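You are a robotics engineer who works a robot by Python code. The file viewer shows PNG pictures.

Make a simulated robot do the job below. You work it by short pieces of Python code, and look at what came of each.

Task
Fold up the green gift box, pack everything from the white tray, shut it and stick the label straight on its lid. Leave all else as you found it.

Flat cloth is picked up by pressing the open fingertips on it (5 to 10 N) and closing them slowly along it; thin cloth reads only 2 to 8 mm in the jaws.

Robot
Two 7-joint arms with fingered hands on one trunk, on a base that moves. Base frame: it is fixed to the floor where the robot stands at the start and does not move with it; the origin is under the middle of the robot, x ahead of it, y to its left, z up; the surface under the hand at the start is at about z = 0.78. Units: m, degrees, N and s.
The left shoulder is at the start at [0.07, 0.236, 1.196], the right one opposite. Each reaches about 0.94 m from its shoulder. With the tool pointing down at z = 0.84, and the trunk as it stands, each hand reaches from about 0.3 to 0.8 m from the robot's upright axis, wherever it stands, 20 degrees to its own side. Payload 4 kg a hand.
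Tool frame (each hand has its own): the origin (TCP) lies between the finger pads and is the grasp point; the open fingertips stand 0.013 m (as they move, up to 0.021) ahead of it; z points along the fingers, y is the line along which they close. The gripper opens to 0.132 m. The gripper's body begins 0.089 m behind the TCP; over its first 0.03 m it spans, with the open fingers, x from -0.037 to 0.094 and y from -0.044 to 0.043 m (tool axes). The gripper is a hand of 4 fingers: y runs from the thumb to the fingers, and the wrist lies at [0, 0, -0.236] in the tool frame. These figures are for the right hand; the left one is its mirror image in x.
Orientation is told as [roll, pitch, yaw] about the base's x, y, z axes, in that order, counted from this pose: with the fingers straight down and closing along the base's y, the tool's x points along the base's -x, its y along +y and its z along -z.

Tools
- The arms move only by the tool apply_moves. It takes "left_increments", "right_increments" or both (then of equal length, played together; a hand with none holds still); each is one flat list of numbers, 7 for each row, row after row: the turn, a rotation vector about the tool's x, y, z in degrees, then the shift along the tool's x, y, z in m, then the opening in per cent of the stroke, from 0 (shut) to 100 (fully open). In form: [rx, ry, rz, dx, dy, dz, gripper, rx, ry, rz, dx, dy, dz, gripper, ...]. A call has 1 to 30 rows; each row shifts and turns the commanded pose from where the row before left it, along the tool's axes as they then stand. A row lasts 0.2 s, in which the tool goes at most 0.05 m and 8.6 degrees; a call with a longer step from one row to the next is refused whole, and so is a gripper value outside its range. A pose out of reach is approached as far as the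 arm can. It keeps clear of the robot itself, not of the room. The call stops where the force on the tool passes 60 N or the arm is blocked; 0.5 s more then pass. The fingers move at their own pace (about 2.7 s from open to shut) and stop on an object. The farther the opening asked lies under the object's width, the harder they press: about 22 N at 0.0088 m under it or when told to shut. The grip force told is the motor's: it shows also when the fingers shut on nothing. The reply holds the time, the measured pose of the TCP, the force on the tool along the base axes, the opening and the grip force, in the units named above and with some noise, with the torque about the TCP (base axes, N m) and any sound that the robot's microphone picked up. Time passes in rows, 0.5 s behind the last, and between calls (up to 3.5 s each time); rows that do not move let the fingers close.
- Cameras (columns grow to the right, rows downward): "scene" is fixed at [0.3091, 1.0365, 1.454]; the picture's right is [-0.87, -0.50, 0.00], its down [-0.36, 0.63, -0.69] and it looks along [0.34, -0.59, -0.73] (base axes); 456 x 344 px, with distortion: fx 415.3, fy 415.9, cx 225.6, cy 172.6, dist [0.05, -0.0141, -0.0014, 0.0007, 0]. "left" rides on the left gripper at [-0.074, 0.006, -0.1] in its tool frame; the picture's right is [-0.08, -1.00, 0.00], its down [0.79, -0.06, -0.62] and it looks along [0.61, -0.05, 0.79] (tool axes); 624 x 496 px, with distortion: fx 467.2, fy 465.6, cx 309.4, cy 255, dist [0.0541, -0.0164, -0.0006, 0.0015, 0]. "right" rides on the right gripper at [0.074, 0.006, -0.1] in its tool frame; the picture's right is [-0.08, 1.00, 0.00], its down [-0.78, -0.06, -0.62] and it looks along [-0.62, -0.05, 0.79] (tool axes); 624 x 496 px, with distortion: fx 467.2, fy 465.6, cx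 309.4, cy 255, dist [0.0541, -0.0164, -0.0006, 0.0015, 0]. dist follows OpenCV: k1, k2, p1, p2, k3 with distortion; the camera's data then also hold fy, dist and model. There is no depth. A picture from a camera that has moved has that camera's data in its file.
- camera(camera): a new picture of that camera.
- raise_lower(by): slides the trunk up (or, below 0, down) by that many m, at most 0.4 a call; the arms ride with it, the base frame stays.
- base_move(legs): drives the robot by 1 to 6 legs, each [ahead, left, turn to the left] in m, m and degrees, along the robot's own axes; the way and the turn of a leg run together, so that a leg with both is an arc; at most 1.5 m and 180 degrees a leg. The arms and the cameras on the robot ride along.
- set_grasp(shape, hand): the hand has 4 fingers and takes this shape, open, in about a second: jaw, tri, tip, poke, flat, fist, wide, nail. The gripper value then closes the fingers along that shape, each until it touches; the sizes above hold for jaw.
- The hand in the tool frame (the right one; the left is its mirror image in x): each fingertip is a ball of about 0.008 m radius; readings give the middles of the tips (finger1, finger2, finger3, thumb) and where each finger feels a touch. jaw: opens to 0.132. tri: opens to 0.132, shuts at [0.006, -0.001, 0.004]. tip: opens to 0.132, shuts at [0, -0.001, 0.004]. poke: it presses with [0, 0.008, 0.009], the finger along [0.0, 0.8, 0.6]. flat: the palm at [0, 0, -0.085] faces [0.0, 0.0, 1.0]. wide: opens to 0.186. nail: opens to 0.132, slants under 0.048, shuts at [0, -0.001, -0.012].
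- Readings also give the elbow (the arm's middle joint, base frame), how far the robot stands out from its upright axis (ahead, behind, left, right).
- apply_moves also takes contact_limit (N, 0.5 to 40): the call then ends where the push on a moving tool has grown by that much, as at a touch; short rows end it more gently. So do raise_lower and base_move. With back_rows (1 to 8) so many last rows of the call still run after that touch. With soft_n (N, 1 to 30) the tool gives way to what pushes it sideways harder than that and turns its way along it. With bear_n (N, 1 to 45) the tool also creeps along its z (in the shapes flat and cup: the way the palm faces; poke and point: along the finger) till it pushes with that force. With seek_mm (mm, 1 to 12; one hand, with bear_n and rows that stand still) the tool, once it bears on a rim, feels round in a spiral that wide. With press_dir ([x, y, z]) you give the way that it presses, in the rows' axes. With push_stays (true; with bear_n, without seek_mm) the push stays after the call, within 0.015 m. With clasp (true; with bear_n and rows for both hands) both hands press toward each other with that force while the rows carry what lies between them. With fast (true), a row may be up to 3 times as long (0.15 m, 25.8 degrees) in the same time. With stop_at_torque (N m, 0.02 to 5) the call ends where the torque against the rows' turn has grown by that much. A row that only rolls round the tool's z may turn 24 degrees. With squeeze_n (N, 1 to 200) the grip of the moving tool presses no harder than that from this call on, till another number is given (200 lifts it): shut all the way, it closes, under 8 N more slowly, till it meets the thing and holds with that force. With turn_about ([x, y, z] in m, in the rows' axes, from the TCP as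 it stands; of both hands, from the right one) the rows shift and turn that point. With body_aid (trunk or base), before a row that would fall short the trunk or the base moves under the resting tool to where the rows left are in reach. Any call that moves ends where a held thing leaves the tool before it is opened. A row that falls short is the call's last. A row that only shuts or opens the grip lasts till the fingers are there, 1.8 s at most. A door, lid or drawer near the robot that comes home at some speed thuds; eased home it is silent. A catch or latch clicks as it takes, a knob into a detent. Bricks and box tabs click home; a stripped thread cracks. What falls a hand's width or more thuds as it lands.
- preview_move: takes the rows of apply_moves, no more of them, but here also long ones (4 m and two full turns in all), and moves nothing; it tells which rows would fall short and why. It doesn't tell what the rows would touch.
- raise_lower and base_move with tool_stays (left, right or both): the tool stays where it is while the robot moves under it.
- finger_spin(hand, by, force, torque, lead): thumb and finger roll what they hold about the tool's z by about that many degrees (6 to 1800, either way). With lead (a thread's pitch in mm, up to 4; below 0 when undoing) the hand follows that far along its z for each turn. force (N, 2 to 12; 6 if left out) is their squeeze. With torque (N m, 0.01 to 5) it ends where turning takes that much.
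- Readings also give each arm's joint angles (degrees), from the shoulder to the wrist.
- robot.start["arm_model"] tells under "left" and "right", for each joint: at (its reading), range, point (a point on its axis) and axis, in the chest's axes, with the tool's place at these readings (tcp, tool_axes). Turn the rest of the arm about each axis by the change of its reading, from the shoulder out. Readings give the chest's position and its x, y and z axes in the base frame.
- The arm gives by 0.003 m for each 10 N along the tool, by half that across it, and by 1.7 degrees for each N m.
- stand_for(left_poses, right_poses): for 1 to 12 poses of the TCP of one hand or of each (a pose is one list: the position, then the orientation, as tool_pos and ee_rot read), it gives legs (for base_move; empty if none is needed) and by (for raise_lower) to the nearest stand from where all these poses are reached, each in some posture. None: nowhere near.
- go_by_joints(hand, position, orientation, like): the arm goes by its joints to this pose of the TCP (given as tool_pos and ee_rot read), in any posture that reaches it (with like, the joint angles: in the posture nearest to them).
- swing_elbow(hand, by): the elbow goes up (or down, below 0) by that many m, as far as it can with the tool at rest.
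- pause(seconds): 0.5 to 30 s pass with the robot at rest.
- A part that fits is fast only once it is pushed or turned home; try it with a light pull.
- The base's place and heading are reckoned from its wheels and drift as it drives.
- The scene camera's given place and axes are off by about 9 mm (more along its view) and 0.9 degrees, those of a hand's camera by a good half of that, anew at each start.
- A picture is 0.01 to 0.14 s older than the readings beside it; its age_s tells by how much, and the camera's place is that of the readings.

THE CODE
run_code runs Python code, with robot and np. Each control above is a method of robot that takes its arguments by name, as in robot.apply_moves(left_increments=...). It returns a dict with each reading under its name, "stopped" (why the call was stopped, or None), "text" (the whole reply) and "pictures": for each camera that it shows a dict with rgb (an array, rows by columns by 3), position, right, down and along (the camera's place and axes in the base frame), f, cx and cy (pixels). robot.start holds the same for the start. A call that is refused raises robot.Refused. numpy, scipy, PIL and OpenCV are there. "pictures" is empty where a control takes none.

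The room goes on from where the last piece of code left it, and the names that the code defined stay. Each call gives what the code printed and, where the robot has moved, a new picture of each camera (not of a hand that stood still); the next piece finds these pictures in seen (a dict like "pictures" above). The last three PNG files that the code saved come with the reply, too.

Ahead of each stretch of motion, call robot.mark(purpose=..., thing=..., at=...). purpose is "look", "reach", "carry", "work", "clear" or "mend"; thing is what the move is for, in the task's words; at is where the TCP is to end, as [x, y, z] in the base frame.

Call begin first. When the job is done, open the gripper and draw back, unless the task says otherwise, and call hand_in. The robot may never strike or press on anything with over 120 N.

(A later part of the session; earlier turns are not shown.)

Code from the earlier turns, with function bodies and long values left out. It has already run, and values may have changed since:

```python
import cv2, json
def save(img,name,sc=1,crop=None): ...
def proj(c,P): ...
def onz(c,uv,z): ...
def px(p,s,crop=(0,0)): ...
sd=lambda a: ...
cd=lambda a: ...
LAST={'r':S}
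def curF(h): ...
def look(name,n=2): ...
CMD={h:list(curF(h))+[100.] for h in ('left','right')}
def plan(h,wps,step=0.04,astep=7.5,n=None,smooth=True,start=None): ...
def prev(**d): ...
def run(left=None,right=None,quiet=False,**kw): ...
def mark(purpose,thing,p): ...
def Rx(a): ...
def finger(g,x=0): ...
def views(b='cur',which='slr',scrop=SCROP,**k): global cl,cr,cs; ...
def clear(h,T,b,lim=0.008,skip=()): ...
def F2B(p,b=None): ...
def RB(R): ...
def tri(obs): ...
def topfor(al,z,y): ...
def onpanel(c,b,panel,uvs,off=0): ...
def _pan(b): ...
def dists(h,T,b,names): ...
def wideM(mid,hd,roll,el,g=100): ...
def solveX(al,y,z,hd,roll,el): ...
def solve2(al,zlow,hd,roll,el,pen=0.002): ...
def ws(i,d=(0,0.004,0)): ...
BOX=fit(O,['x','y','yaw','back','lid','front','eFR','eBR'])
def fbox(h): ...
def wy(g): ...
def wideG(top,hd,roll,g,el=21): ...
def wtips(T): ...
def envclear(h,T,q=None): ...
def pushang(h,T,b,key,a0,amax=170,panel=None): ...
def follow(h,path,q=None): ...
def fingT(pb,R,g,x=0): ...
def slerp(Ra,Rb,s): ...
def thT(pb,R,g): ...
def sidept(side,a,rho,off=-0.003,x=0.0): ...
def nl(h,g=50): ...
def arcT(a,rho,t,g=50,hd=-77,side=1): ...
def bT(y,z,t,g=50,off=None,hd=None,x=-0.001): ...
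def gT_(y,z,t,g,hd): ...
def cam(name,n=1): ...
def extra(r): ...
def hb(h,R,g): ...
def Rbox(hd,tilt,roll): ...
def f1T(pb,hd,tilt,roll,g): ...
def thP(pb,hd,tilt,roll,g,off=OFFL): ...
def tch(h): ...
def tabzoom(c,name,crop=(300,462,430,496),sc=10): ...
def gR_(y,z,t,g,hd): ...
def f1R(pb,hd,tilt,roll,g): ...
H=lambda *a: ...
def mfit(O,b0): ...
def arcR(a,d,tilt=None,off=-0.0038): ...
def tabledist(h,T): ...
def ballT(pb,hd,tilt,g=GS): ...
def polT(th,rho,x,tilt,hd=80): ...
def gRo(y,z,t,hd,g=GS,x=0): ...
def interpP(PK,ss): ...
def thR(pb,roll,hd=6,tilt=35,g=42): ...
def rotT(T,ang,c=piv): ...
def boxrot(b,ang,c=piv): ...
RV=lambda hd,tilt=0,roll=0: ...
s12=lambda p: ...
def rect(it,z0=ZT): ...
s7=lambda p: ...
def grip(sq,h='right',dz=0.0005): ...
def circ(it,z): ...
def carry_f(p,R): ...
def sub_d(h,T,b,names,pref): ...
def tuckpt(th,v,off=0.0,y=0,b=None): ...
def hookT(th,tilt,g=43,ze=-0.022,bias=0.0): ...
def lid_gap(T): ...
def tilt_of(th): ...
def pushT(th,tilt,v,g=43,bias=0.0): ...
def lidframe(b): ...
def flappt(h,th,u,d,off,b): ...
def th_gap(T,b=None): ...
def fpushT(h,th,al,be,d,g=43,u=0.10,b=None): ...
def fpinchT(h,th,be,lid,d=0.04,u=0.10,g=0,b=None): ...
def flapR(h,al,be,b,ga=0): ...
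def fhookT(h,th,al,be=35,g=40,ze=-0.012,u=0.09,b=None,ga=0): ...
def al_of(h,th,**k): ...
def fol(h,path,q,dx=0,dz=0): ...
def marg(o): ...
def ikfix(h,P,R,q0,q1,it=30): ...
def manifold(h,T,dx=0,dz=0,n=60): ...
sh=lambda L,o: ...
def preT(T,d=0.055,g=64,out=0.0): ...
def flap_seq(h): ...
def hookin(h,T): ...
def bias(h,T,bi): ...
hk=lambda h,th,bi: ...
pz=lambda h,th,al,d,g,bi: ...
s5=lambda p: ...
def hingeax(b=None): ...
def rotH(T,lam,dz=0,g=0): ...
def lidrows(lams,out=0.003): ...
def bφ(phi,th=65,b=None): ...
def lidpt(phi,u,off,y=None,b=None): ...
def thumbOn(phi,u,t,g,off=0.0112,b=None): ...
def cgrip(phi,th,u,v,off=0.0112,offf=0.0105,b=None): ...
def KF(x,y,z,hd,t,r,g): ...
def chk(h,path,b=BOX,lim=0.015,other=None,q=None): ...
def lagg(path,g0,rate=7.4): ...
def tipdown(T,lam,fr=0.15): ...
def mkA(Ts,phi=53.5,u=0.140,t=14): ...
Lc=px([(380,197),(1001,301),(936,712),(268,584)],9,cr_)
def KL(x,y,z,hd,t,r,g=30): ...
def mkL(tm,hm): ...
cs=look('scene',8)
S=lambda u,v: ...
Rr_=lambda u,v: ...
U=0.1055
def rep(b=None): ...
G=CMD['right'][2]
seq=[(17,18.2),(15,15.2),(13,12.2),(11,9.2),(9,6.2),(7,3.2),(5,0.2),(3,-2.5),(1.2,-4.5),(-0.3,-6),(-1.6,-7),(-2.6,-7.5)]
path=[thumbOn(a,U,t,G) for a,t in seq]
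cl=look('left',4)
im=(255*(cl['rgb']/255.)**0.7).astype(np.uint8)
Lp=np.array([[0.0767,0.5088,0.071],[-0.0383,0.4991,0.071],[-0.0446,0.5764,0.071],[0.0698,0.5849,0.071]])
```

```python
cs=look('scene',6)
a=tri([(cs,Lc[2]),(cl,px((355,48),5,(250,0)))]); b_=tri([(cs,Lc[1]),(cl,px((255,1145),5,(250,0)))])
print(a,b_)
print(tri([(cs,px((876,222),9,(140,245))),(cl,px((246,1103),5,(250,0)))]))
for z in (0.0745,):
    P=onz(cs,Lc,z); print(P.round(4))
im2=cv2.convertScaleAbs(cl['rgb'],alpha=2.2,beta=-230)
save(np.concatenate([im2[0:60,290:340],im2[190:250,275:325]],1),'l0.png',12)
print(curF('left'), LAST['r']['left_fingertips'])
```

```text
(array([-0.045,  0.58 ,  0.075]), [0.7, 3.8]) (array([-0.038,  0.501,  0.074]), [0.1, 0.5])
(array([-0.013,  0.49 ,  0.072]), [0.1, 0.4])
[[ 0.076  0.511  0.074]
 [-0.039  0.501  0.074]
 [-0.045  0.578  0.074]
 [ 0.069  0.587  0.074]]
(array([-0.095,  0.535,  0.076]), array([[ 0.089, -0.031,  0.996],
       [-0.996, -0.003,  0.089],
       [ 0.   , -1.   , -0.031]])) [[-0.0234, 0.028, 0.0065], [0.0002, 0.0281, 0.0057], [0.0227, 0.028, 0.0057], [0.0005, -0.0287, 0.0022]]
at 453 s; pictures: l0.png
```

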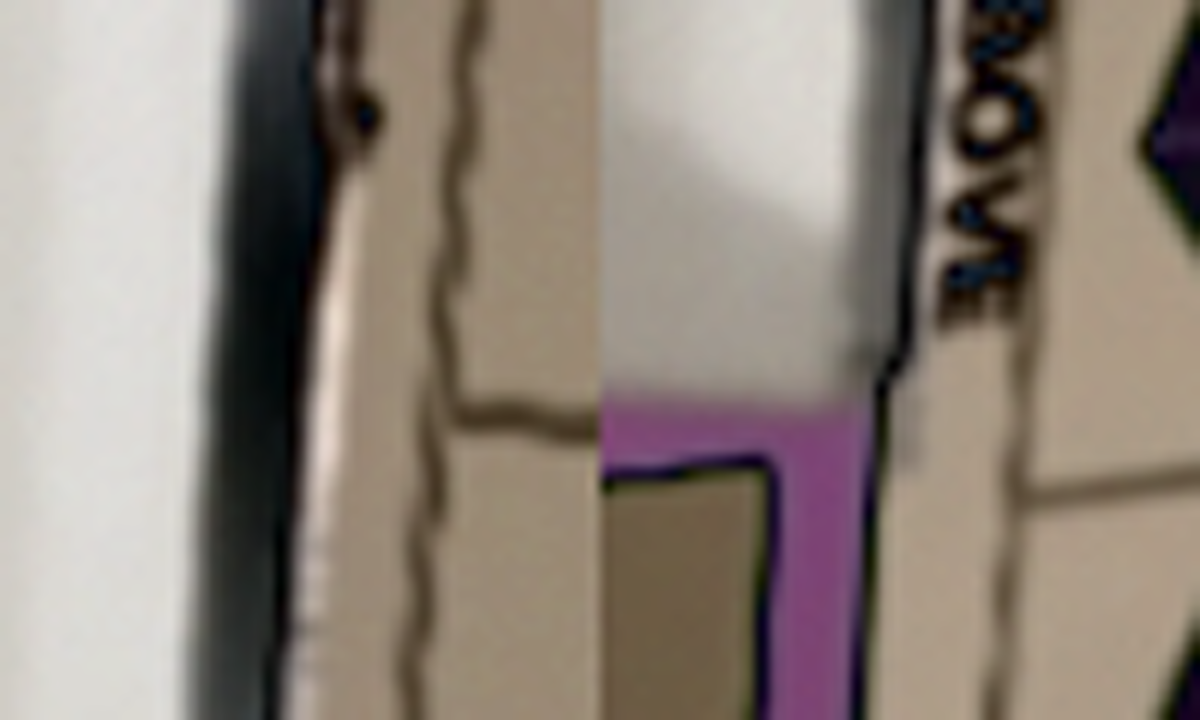

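```python
LH=4.8; LE=np.array([-0.042,0.5397,0.0745]); La=np.array([cd(LH),sd(LH),0])
CMD['left']=list(curF('left'))+[30]
RLg=Rbox(LH,89,0)
Pg=LE+0.0075*La+[0,0,-0.001]
pl=plan('left',[(Pg-0.03*La,RLg,22),(Pg-0.01*La,RLg,16),(Pg,RLg,16)],n=8)
pR,RR,_=CMD['right']
PW=np.array([0.012,-0.03,0.175]); RW=RB(Rbox(0,15,0))
pr=plan('right',[(pR+[0,0,0.02],RB(Rbox(0,-3,0)),G),(pR+[0.025,-0.015,0.06],RB(Rbox(0,8,0)),G),(PW,RW,G)],n=8)
Q=chk('right',pr,BOX,0.01); Q=chk('left',pl,BOX)
pv=prev(left=pl,right=pr)
mark('reach','label',Pg)
r=run(left=pl,right=pr)
views(BOX,'sr',scrop=(200,20,380,190))
cl=look('left',3); save((255*(cl['rgb']/255.)**0.7).astype(np.uint8),'l.png',2)
```

```text
0 [-0.068  0.012  0.106] g46 [104, -12, -129, 45, -71, 42, -31] e0 [] 
1 [-0.066  0.011  0.12 ] g46 [106, -8, -124, 52, -71, 35, -27] e0 [] 
2 [-0.058  0.006  0.134] g46 [108, -5, -121, 56, -70, 30, -26] e0 [] 
3 [-0.048 -0.     0.145] g46 [109, -3, -120, 59, -70, 26, -24] e0 [] 
4 [-0.037 -0.007  0.155] g46 [110, -2, -119, 60, -69, 23, -24] e0 [] 
5 [-0.023 -0.013  0.163] g46 [110, -2, -119, 59, -69, 22, -26] e0 [] 
6 [-0.007 -0.021  0.17 ] g46 [110, -1, -119, 57, -69, 21, -27] e0 [] 
7 [ 0.012 -0.03   0.175] g46 [110, -2, -120, 54, -68, 20, -30] e0 [] 
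0 [-0.088  0.535  0.075] g22 [-2, 71, -41, 92, 43, -6, -111] e0 [] 
1 [-0.08   0.536  0.074] g22 [0, 70, -41, 91, 42, -6, -111] e0 [] 
2 [-0.073  0.537  0.074] g22 [2, 69, -42, 89, 41, -5, -111] e0 [] 
3 [-0.065  0.538  0.074] g22 [3, 68, -42, 88, 40, -5, -111] e0 [] 
4 [-0.057  0.538  0.074] g16 [5, 67, -42, 87, 39, -4, -111] e0 [] 
5 [-0.05   0.539  0.074] g16 [7, 66, -43, 85, 38, -4, -111] e0 [] 
6 [-0.042  0.54   0.074] g16 [8, 65, -43, 84, 37, -4, -111] e0 [] 
7 [-0.035  0.54   0.074] g16 [10, 64, -44, 83, 36, -3, -111] e0 [] 
8 rows: every row is in reach
left fingertips at the last pose, as now bent (base frame): [[0.436, 0.775, 0.827], [0.443, 0.753, 0.827], [0.45, 0.731, 0.827], [0.442, 0.753, 0.884]]
right fingertips at the last pose, as now bent (base frame): [[0.602, 0.183, 0.943], [0.596, 0.205, 0.943], [0.592, 0.227, 0.943], [0.669, 0.222, 0.965]]
left p [-0.034  0.54   0.074] err [ 0.001 -0.001  0.   ] 0.4deg F [ 0.2  0.4 -0.7] w 0.0218 gf 0.0 q [8, 64, -40, 84, 34, -3, -112]
right p [ 0.013 -0.03   0.175] err [ 0.002 -0.    -0.   ] 0.4deg F [-0.1 -0.8  0.2] w 0.0602 gf 0.1 q [111, -1, -122, 57, -66, 22, -27]
t 456.1 stopped None ["left joints allow a turn about the tool's z of: [70.0, -360.0]", "right joints allow a turn about the tool's z of: [210.0, -160.0]"]
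at 456 s; pictures: scene, right, left, s.png, r.png, l.png
```

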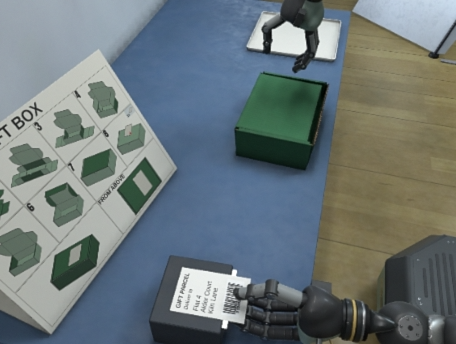

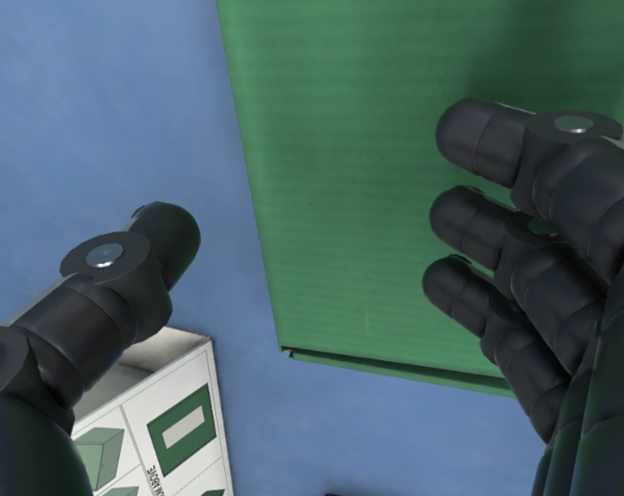

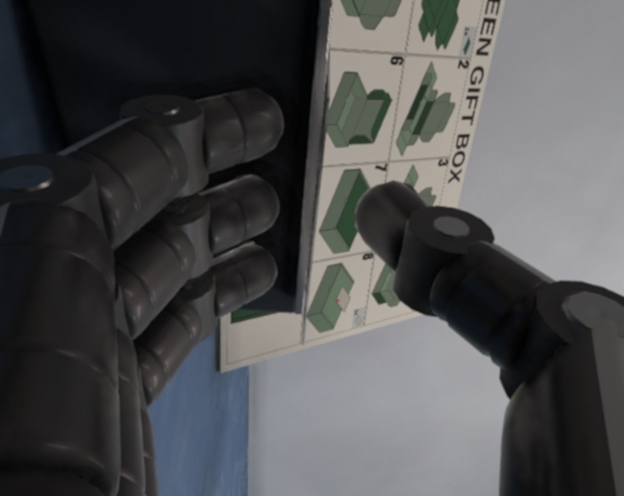

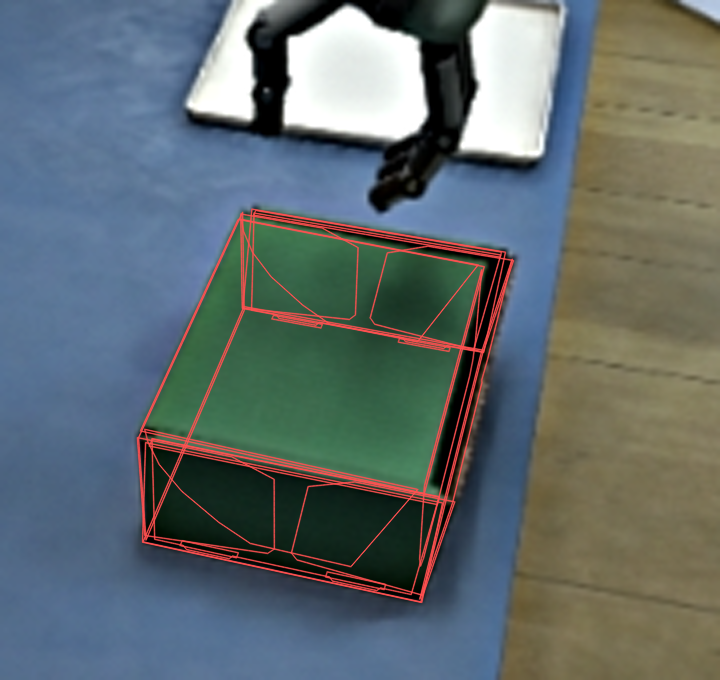

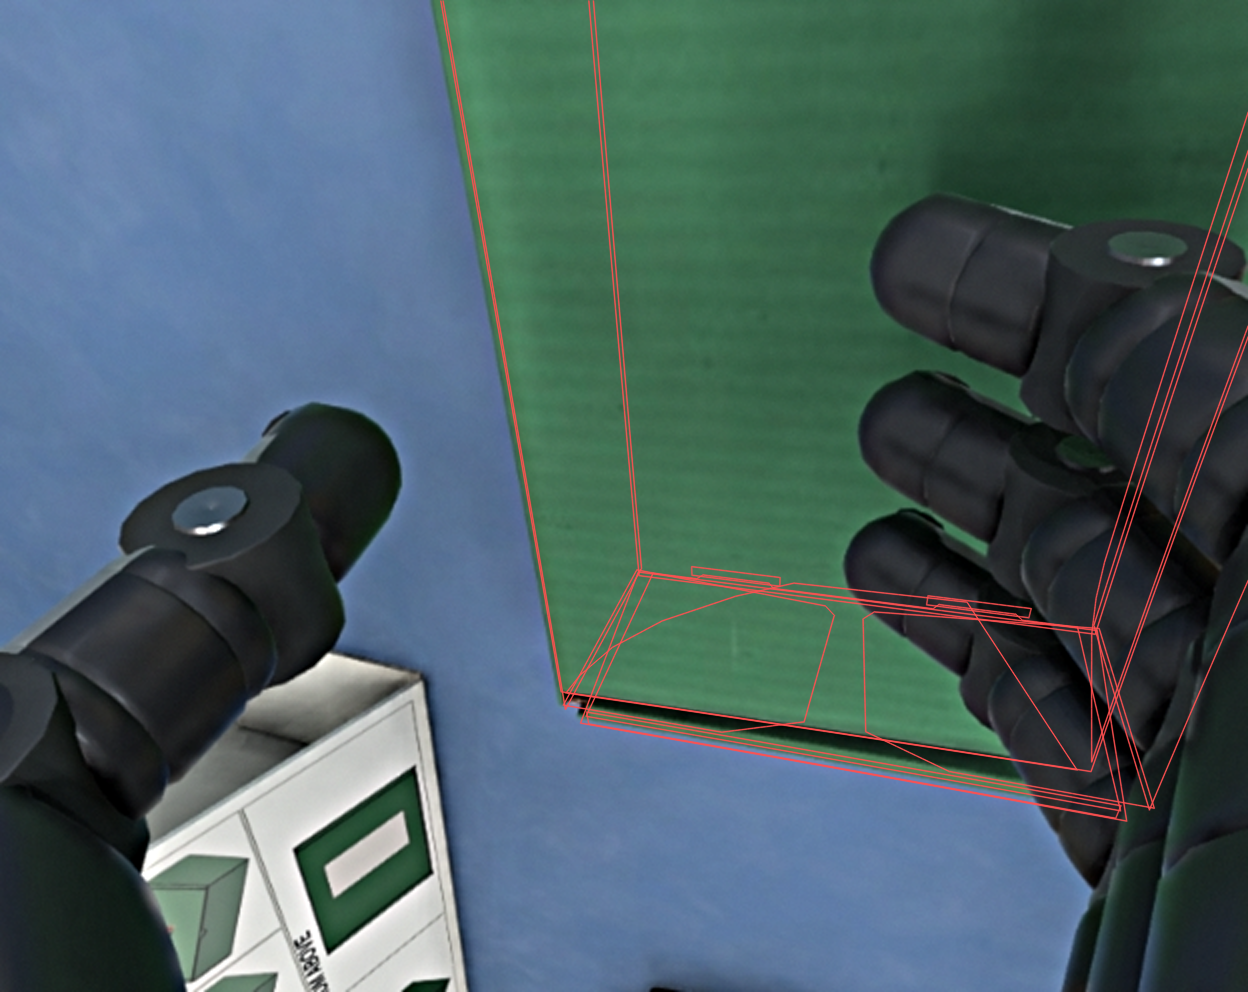

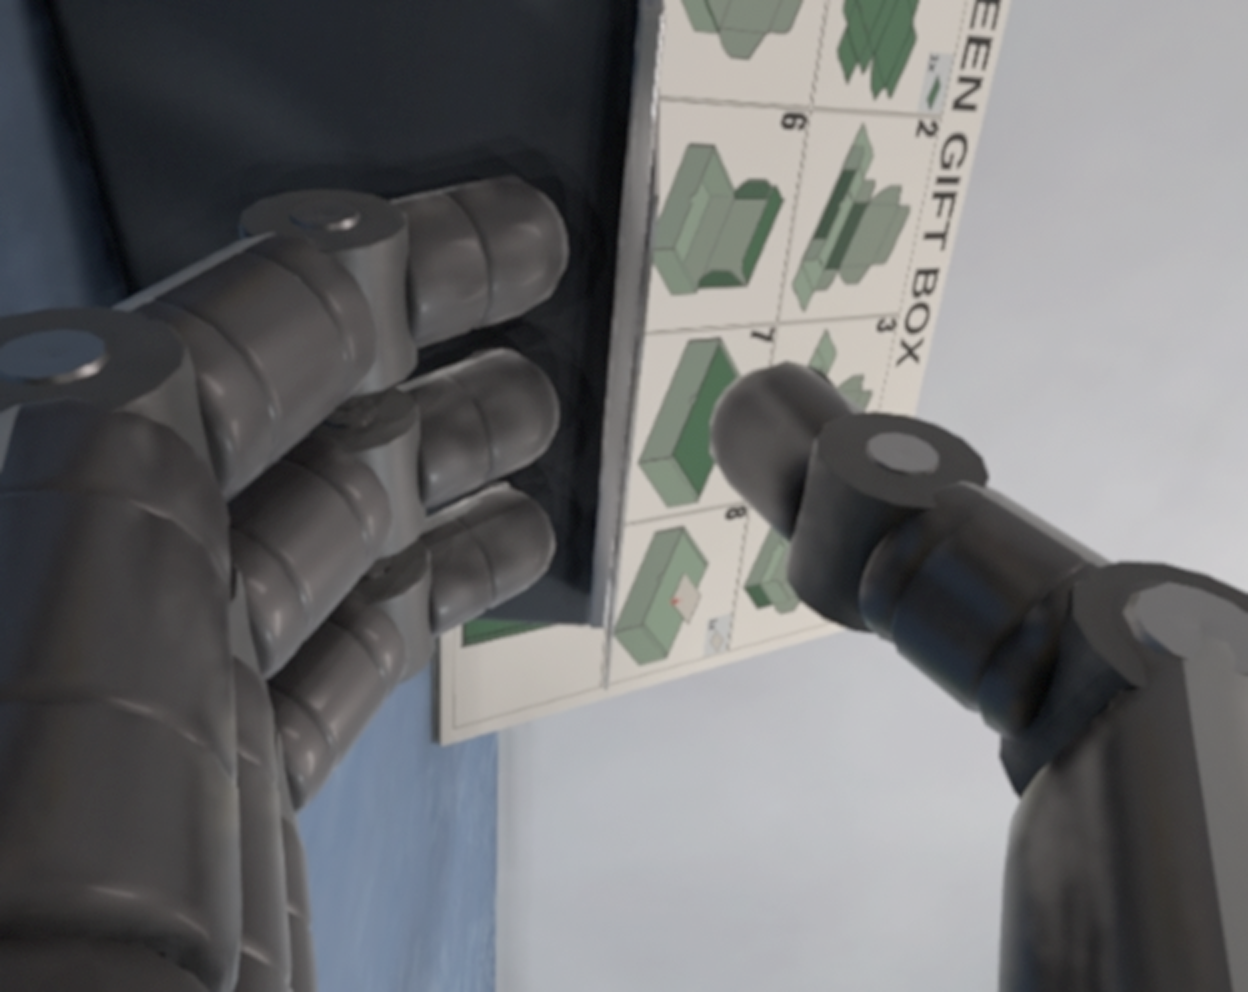

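```python
p,R,_=CMD['left']
mark('reach','label',p)
r=run(left=[(p,R,0)],squeeze_n=10)
print(r['left_fingertips'])
def lv(n=3):
    global cs,cl
    cs=look('scene',5); save(cs['rgb'],'s.png',6,(130,215,320,344))
    cl=look('left',n); save((255*(cl['rgb']/255.)**0.7).astype(np.uint8),'l.png',2)
lv()
```

```text
left p [-0.034  0.54   0.074] err [ 0.001 -0.001  0.   ] 0.4deg F [ 1.6 -0.5 -0.6] w 0.0 gf 9.8 q [8, 64, -40, 84, 34, -3, -112]
right p [ 0.013 -0.03   0.175] err [ 0.002 -0.    -0.   ] 0.4deg F [ 0.7 -0.5  0.4] w 0.0602 gf 0.0 q [111, -1, -122, 57, -66, 22, -27]
t 457.6 stopped None ['left_mean force: [-0.28, -0.08, 0.06]', 'left_touch: [-, [-0.0001, 0.0006, 0.0063], -, [-0.0006, -0.0013, 0.0032]]', 'right_mean force: [0.0, 0.01, 0.11]', "left joints allow a turn about the tool's z of: [70.0, -360.0]"]
[[-0.0234, 0.0034, 0.0043], [0.0001, 0.0067, 0.0047], [0.0235, 0.0042, 0.0043], [0.0008, -0.0087, 0.0035]]
at 458 s; pictures: scene, left, s.png, l.png
```

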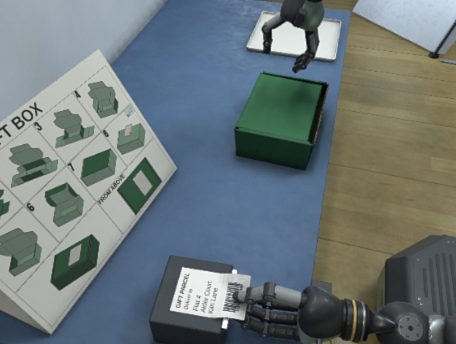

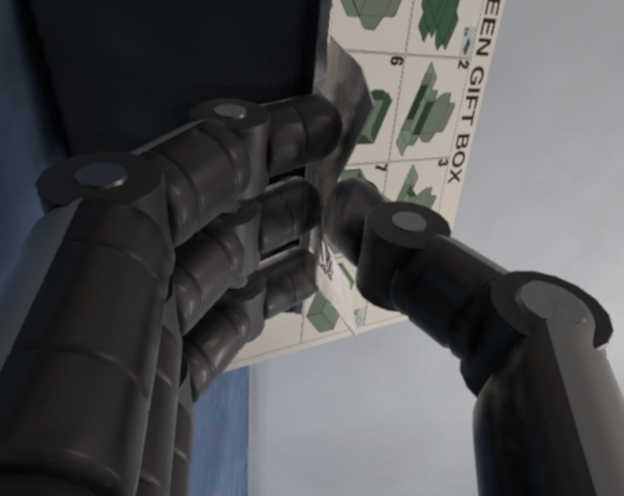

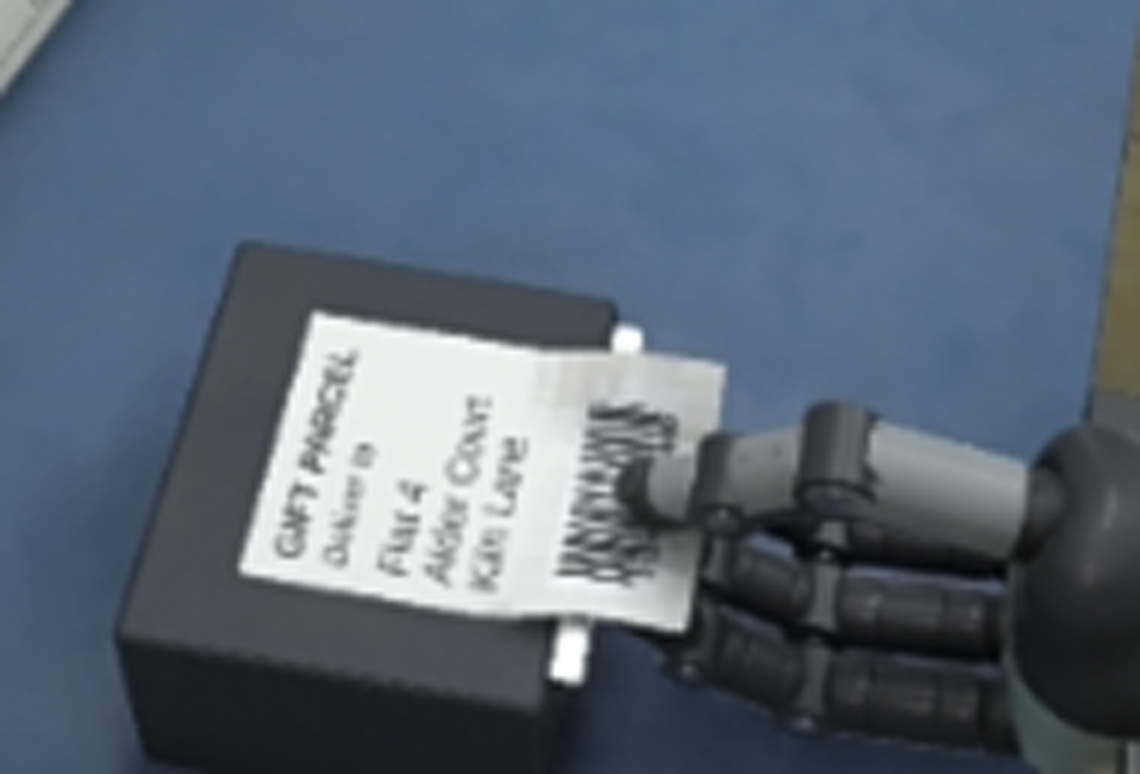

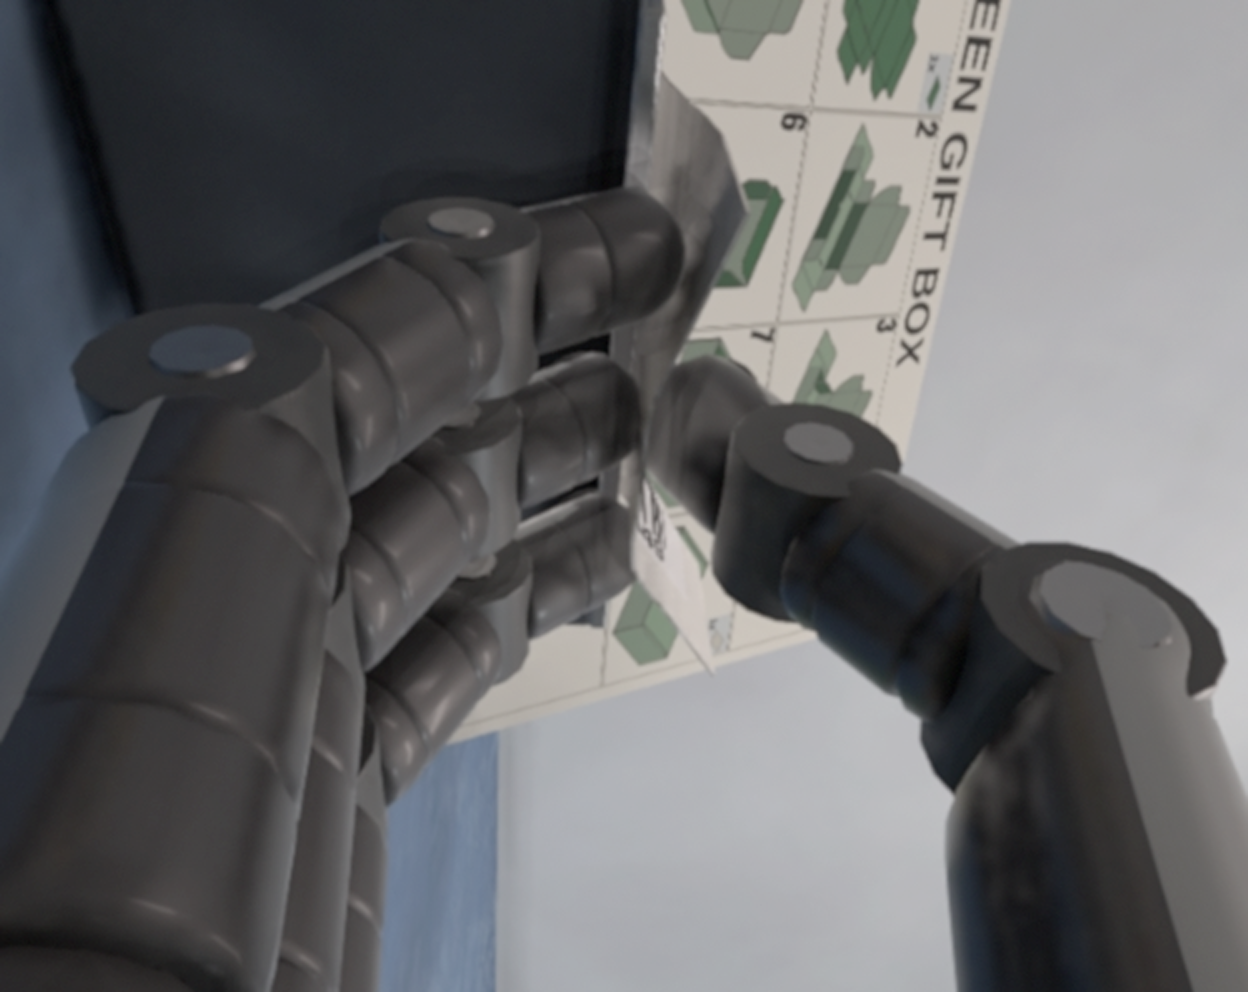

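```python
pin=np.array([0,-0.001,0.0045])
P0=CMD['left'][0]+CMD['left'][1]@pin; print(P0)
L0=0.030
def peel(al,s,g=0):
    front=P0+(L0+s)*La; pp_=front-(L0+s)*(cd(al)*La-sd(al)*np.array([0,0,1.0]))
    R=Rbox(LH,89-max(al-1,0)*0.92,0); return (pp_-R@pin,R,g)
ks=[(6,0),(12,0.001),(17,0.004),(21,0.009),(25,0.016),(28,0.024),(31,0.033),(33,0.042)]
pl=[peel(*k) for k in ks]
print([t[0].round(3).tolist() for t in pl])
pv=prev(left=pl)
mark('work','label',pl[-1][0])
r=run(left=pl,contact_limit=7,squeeze_n=10)
lv()
```

```text
[-0.03   0.541  0.074]
[[-0.034, 0.54, 0.077], [-0.034, 0.54, 0.081], [-0.033, 0.54, 0.085], [-0.032, 0.541, 0.089], [-0.03, 0.541, 0.095], [-0.028, 0.541, 0.101], [-0.025, 0.541, 0.108], [-0.023, 0.541, 0.115]]
8 rows: every row is in reach
left fingertips at the last pose, as now bent (base frame): [[0.443, 0.778, 0.892], [0.451, 0.756, 0.889], [0.459, 0.734, 0.892], [0.456, 0.758, 0.903]]
left p [-0.023  0.541  0.113] err [-0.    -0.    -0.002] 0.4deg F [ 0.6 -0.1  0.3] w 0.0 gf 9.7 q [22, 78, -34, 95, -17, -19, -94]
right p [ 0.013 -0.03   0.175] err [ 0.002 -0.    -0.   ] 0.4deg F [0.3 0.4 0.2] w 0.0602 gf 0.1 q [111, -1, -122, 57, -66, 22, -27]
t 460.3 stopped None ['left_touch: [-, [0.0001, 0.0012, 0.0041], [0.0163, -0.001, 0.0031], [-0.0002, 0.0001, 0.0035]]', "left joints allow a turn about the tool's z of: [80.0, -360.0]"]
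at 460 s; pictures: scene, left, s.png, l.png
```

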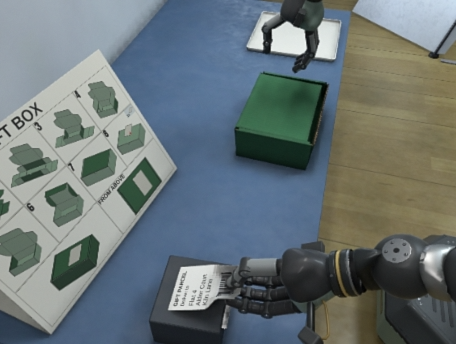

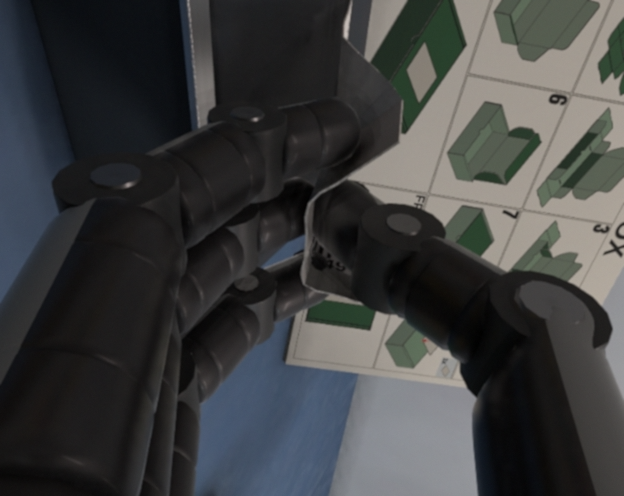

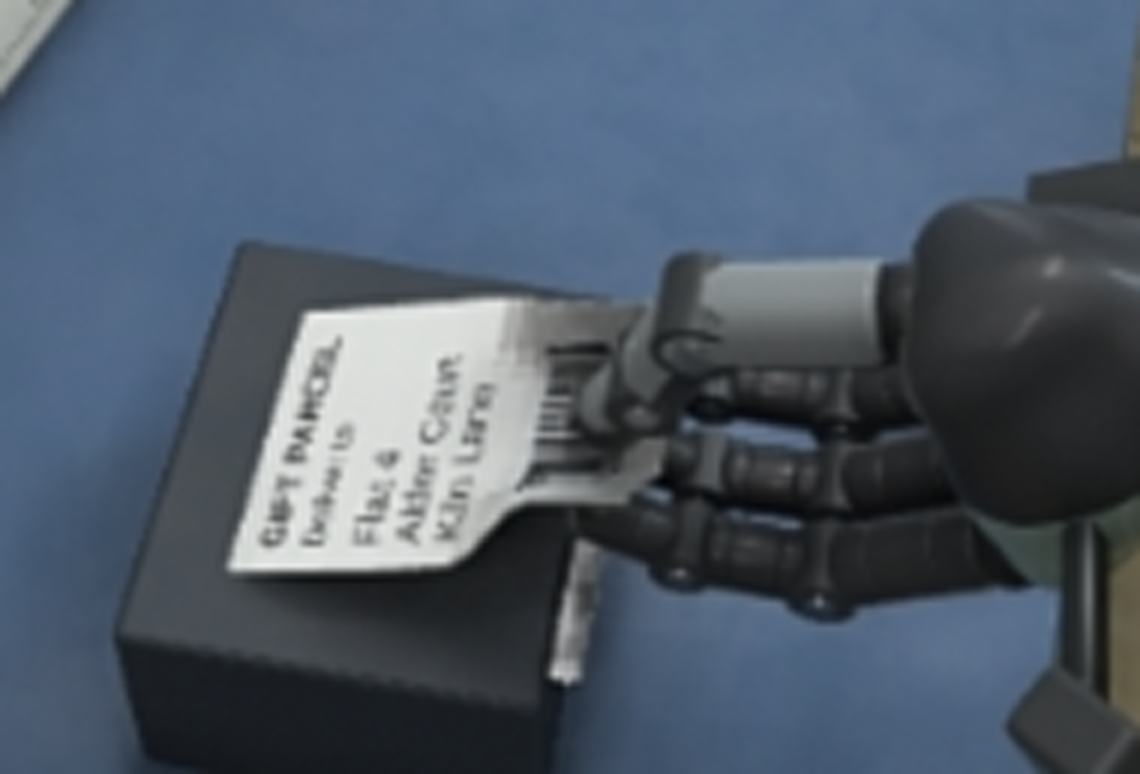

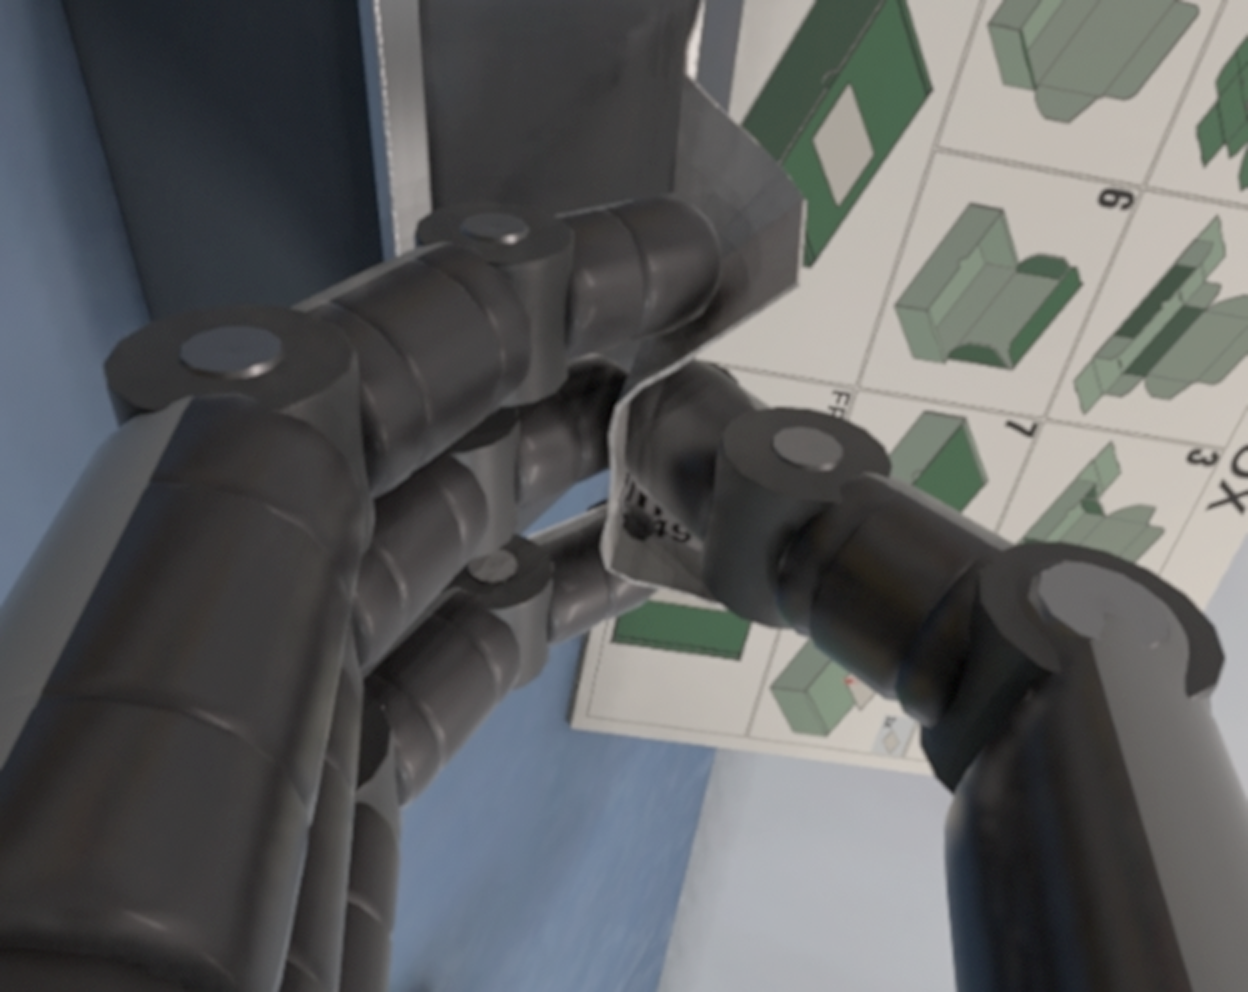

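```python
print(LAST['r']['left_fingertips'])
YAW=BOX['yaw']; tl=59.6
RLt=Rbox(YAW,tl,0)
p,R,_=CMD['left']
wp=[(p+[-0.004,-0.004,0.022],R,0),(np.array([-0.035,0.46,0.155]),slerp(R,RLt,0.3),0),(np.array([-0.05,0.21,0.152]),RLt,0)]
pl=plan('left',wp,step=0.026)
pl2=plan('left',[(np.array([-0.056,0.04,0.145]),RLt,0),(np.array([-0.056,0.003,0.125]),RLt,0),(np.array([-0.056,0.003,0.102]),RLt,0)],step=0.026,start=pl[-1])
Q=chk('left',pl+pl2,BOX,0.012,other=tuple(CMD['right']))
pv=prev(left=pl+pl2)
```

```text
[[-0.0231, 0.0005, 0.0031], [0.0002, 0.0054, 0.0062], [0.0233, -0.0003, 0.003], [0.0, -0.0071, 0.0019]]
0 [-0.027  0.537  0.138] g0 [24, 79, -33, 97, -20, -20, -91] e0 [] sidebox-sidebox 465
1 [-0.03   0.519  0.147] g0 [24, 80, -33, 100, -22, -22, -90] e0 [] sidebox-sidebox 449
2 [-0.033  0.49   0.153] g0 [25, 79, -33, 104, -23, -25, -89] e0 [] sidebox-sidebox 422
3 [-0.035  0.462  0.155] g0 [26, 78, -33, 108, -25, -29, -88] e0 [] sidebox-sidebox 396
4 [-0.037  0.437  0.155] g0 [26, 76, -34, 110, -26, -32, -88] e0 [] sidebox-sidebox 374
5 [-0.039  0.412  0.155] g0 [27, 74, -34, 112, -27, -36, -87] e0 [] sidebox-sidebox 352
6 [-0.041  0.387  0.155] g0 [28, 72, -34, 114, -28, -39, -87] e0 [] sidebox-sidebox 331
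7 [-0.042  0.362  0.155] g0 [30, 69, -35, 116, -30, -42, -87] e0 [] sidebox-f3prox 309
8 [-0.044  0.337  0.155] g0 [31, 67, -36, 118, -31, -46, -86] e0 [] sidebox-f3prox 286
9 [-0.046  0.312  0.154] g0 [32, 63, -37, 119, -33, -49, -86] e0 [] sidebox-f3prox 264
10 [-0.047  0.287  0.154] g0 [33, 60, -38, 120, -34, -53, -86] e0 [] sidebox-f3prox 241
11 [-0.048  0.261  0.153] g0 [35, 57, -40, 120, -35, -56, -86] e0 [] sidebox-f3prox 219
12 [-0.049  0.236  0.153] g0 [36, 54, -41, 121, -36, -59, -86] e0 [] sidebox-f3prox 197
13 [-0.05   0.21   0.152] g0 [37, 50, -43, 121, -37, -63, -86] e0 [] sidebox-f3prox 175
14 [-0.051  0.185  0.152] g0 [39, 46, -45, 121, -37, -66, -86] e0 [] f3tip-f3mid 153
15 [-0.053  0.16   0.152] g0 [40, 43, -47, 120, -37, -70, -86] e0 [] f3tip-f3mid 130
16 [-0.054  0.136  0.151] g0 [42, 40, -50, 119, -36, -73, -87] e0 [] f3tip-f3dist 107
17 [-0.055  0.112  0.15 ] g0 [44, 37, -53, 118, -34, -75, -87] e0 [] f3tip-f3dist 85
18 [-0.055  0.09   0.149] g0 [46, 34, -56, 117, -33, -77, -86] e0 [] f3tip-f3dist 65
19 [-0.056  0.067  0.147] g0 [48, 32, -59, 115, -32, -79, -85] e0 [] f3tip-f3dist 47
20 [-0.056  0.045  0.145] g0 [50, 29, -62, 113, -31, -81, -84] e0 [] thprox-f3prox 30
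21 [-0.056  0.02   0.14 ] g0 [53, 26, -67, 111, -29, -82, -83] e0 [] thprox-f3prox 9
22 [-0.056  0.003  0.125] g0 [56, 24, -73, 108, -27, -82, -80] e0 [] thprox-f3mid 4
23 [-0.056  0.003  0.102] g0 [60, 25, -81, 106, -23, -79, -76] e0 ['front:f2mid 4o', 'lid:f2mid 8o', 'tuck:f1mid 8o'] thprox-f3mid 14
24 rows: every row is in reach
left fingertips at the last pose, as now bent (base frame): [[0.553, 0.249, 0.882], [0.557, 0.227, 0.876], [0.563, 0.205, 0.882], [0.56, 0.228, 0.889]]
at 460 s; pictures: scene
```

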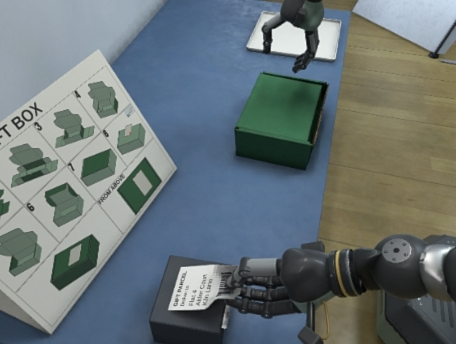

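```python
mark('carry','label',pl[-1][0])
r=run(left=pl,squeeze_n=10)
print(r['left_fingertips'])
cs=look('scene',6); save(cs['rgb'],'s.png',7,(190,60,360,215))
cl=look('left',3); save((255*(cl['rgb']/255.)**0.7).astype(np.uint8),'l.png',2)
cr=look('right',3); save(cr['rgb'],'r.png',2)
```

```text
left p [-0.051  0.212  0.152] err [-0.001  0.002  0.   ] 0.2deg F [-1.   1.   0.2] w 0.0 gf 10.2 q [36, 50, -42, 122, -37, -63, -87]
right p [ 0.014 -0.03   0.175] err [ 0.002 -0.    -0.   ] 0.4deg F [0.1 0.4 0.2] w 0.0602 gf 0.2 q [112, -1, -122, 57, -66, 22, -27]
t 463.6 stopped None ['left_touch: [-, [-0.0003, 0.0009, 0.0039], [0.0162, -0.0026, 0.0032], [0.0006, 0.0, 0.0033]]', "left joints allow a turn about the tool's z of: [110.0, -210.0]"]
[[-0.0231, 0.0005, 0.0031], [0.0002, 0.0058, 0.0054], [0.0233, -0.0003, 0.003], [0.0002, -0.0059, 0.003]]
at 464 s; pictures: scene, left, s.png, l.png, r.png
```

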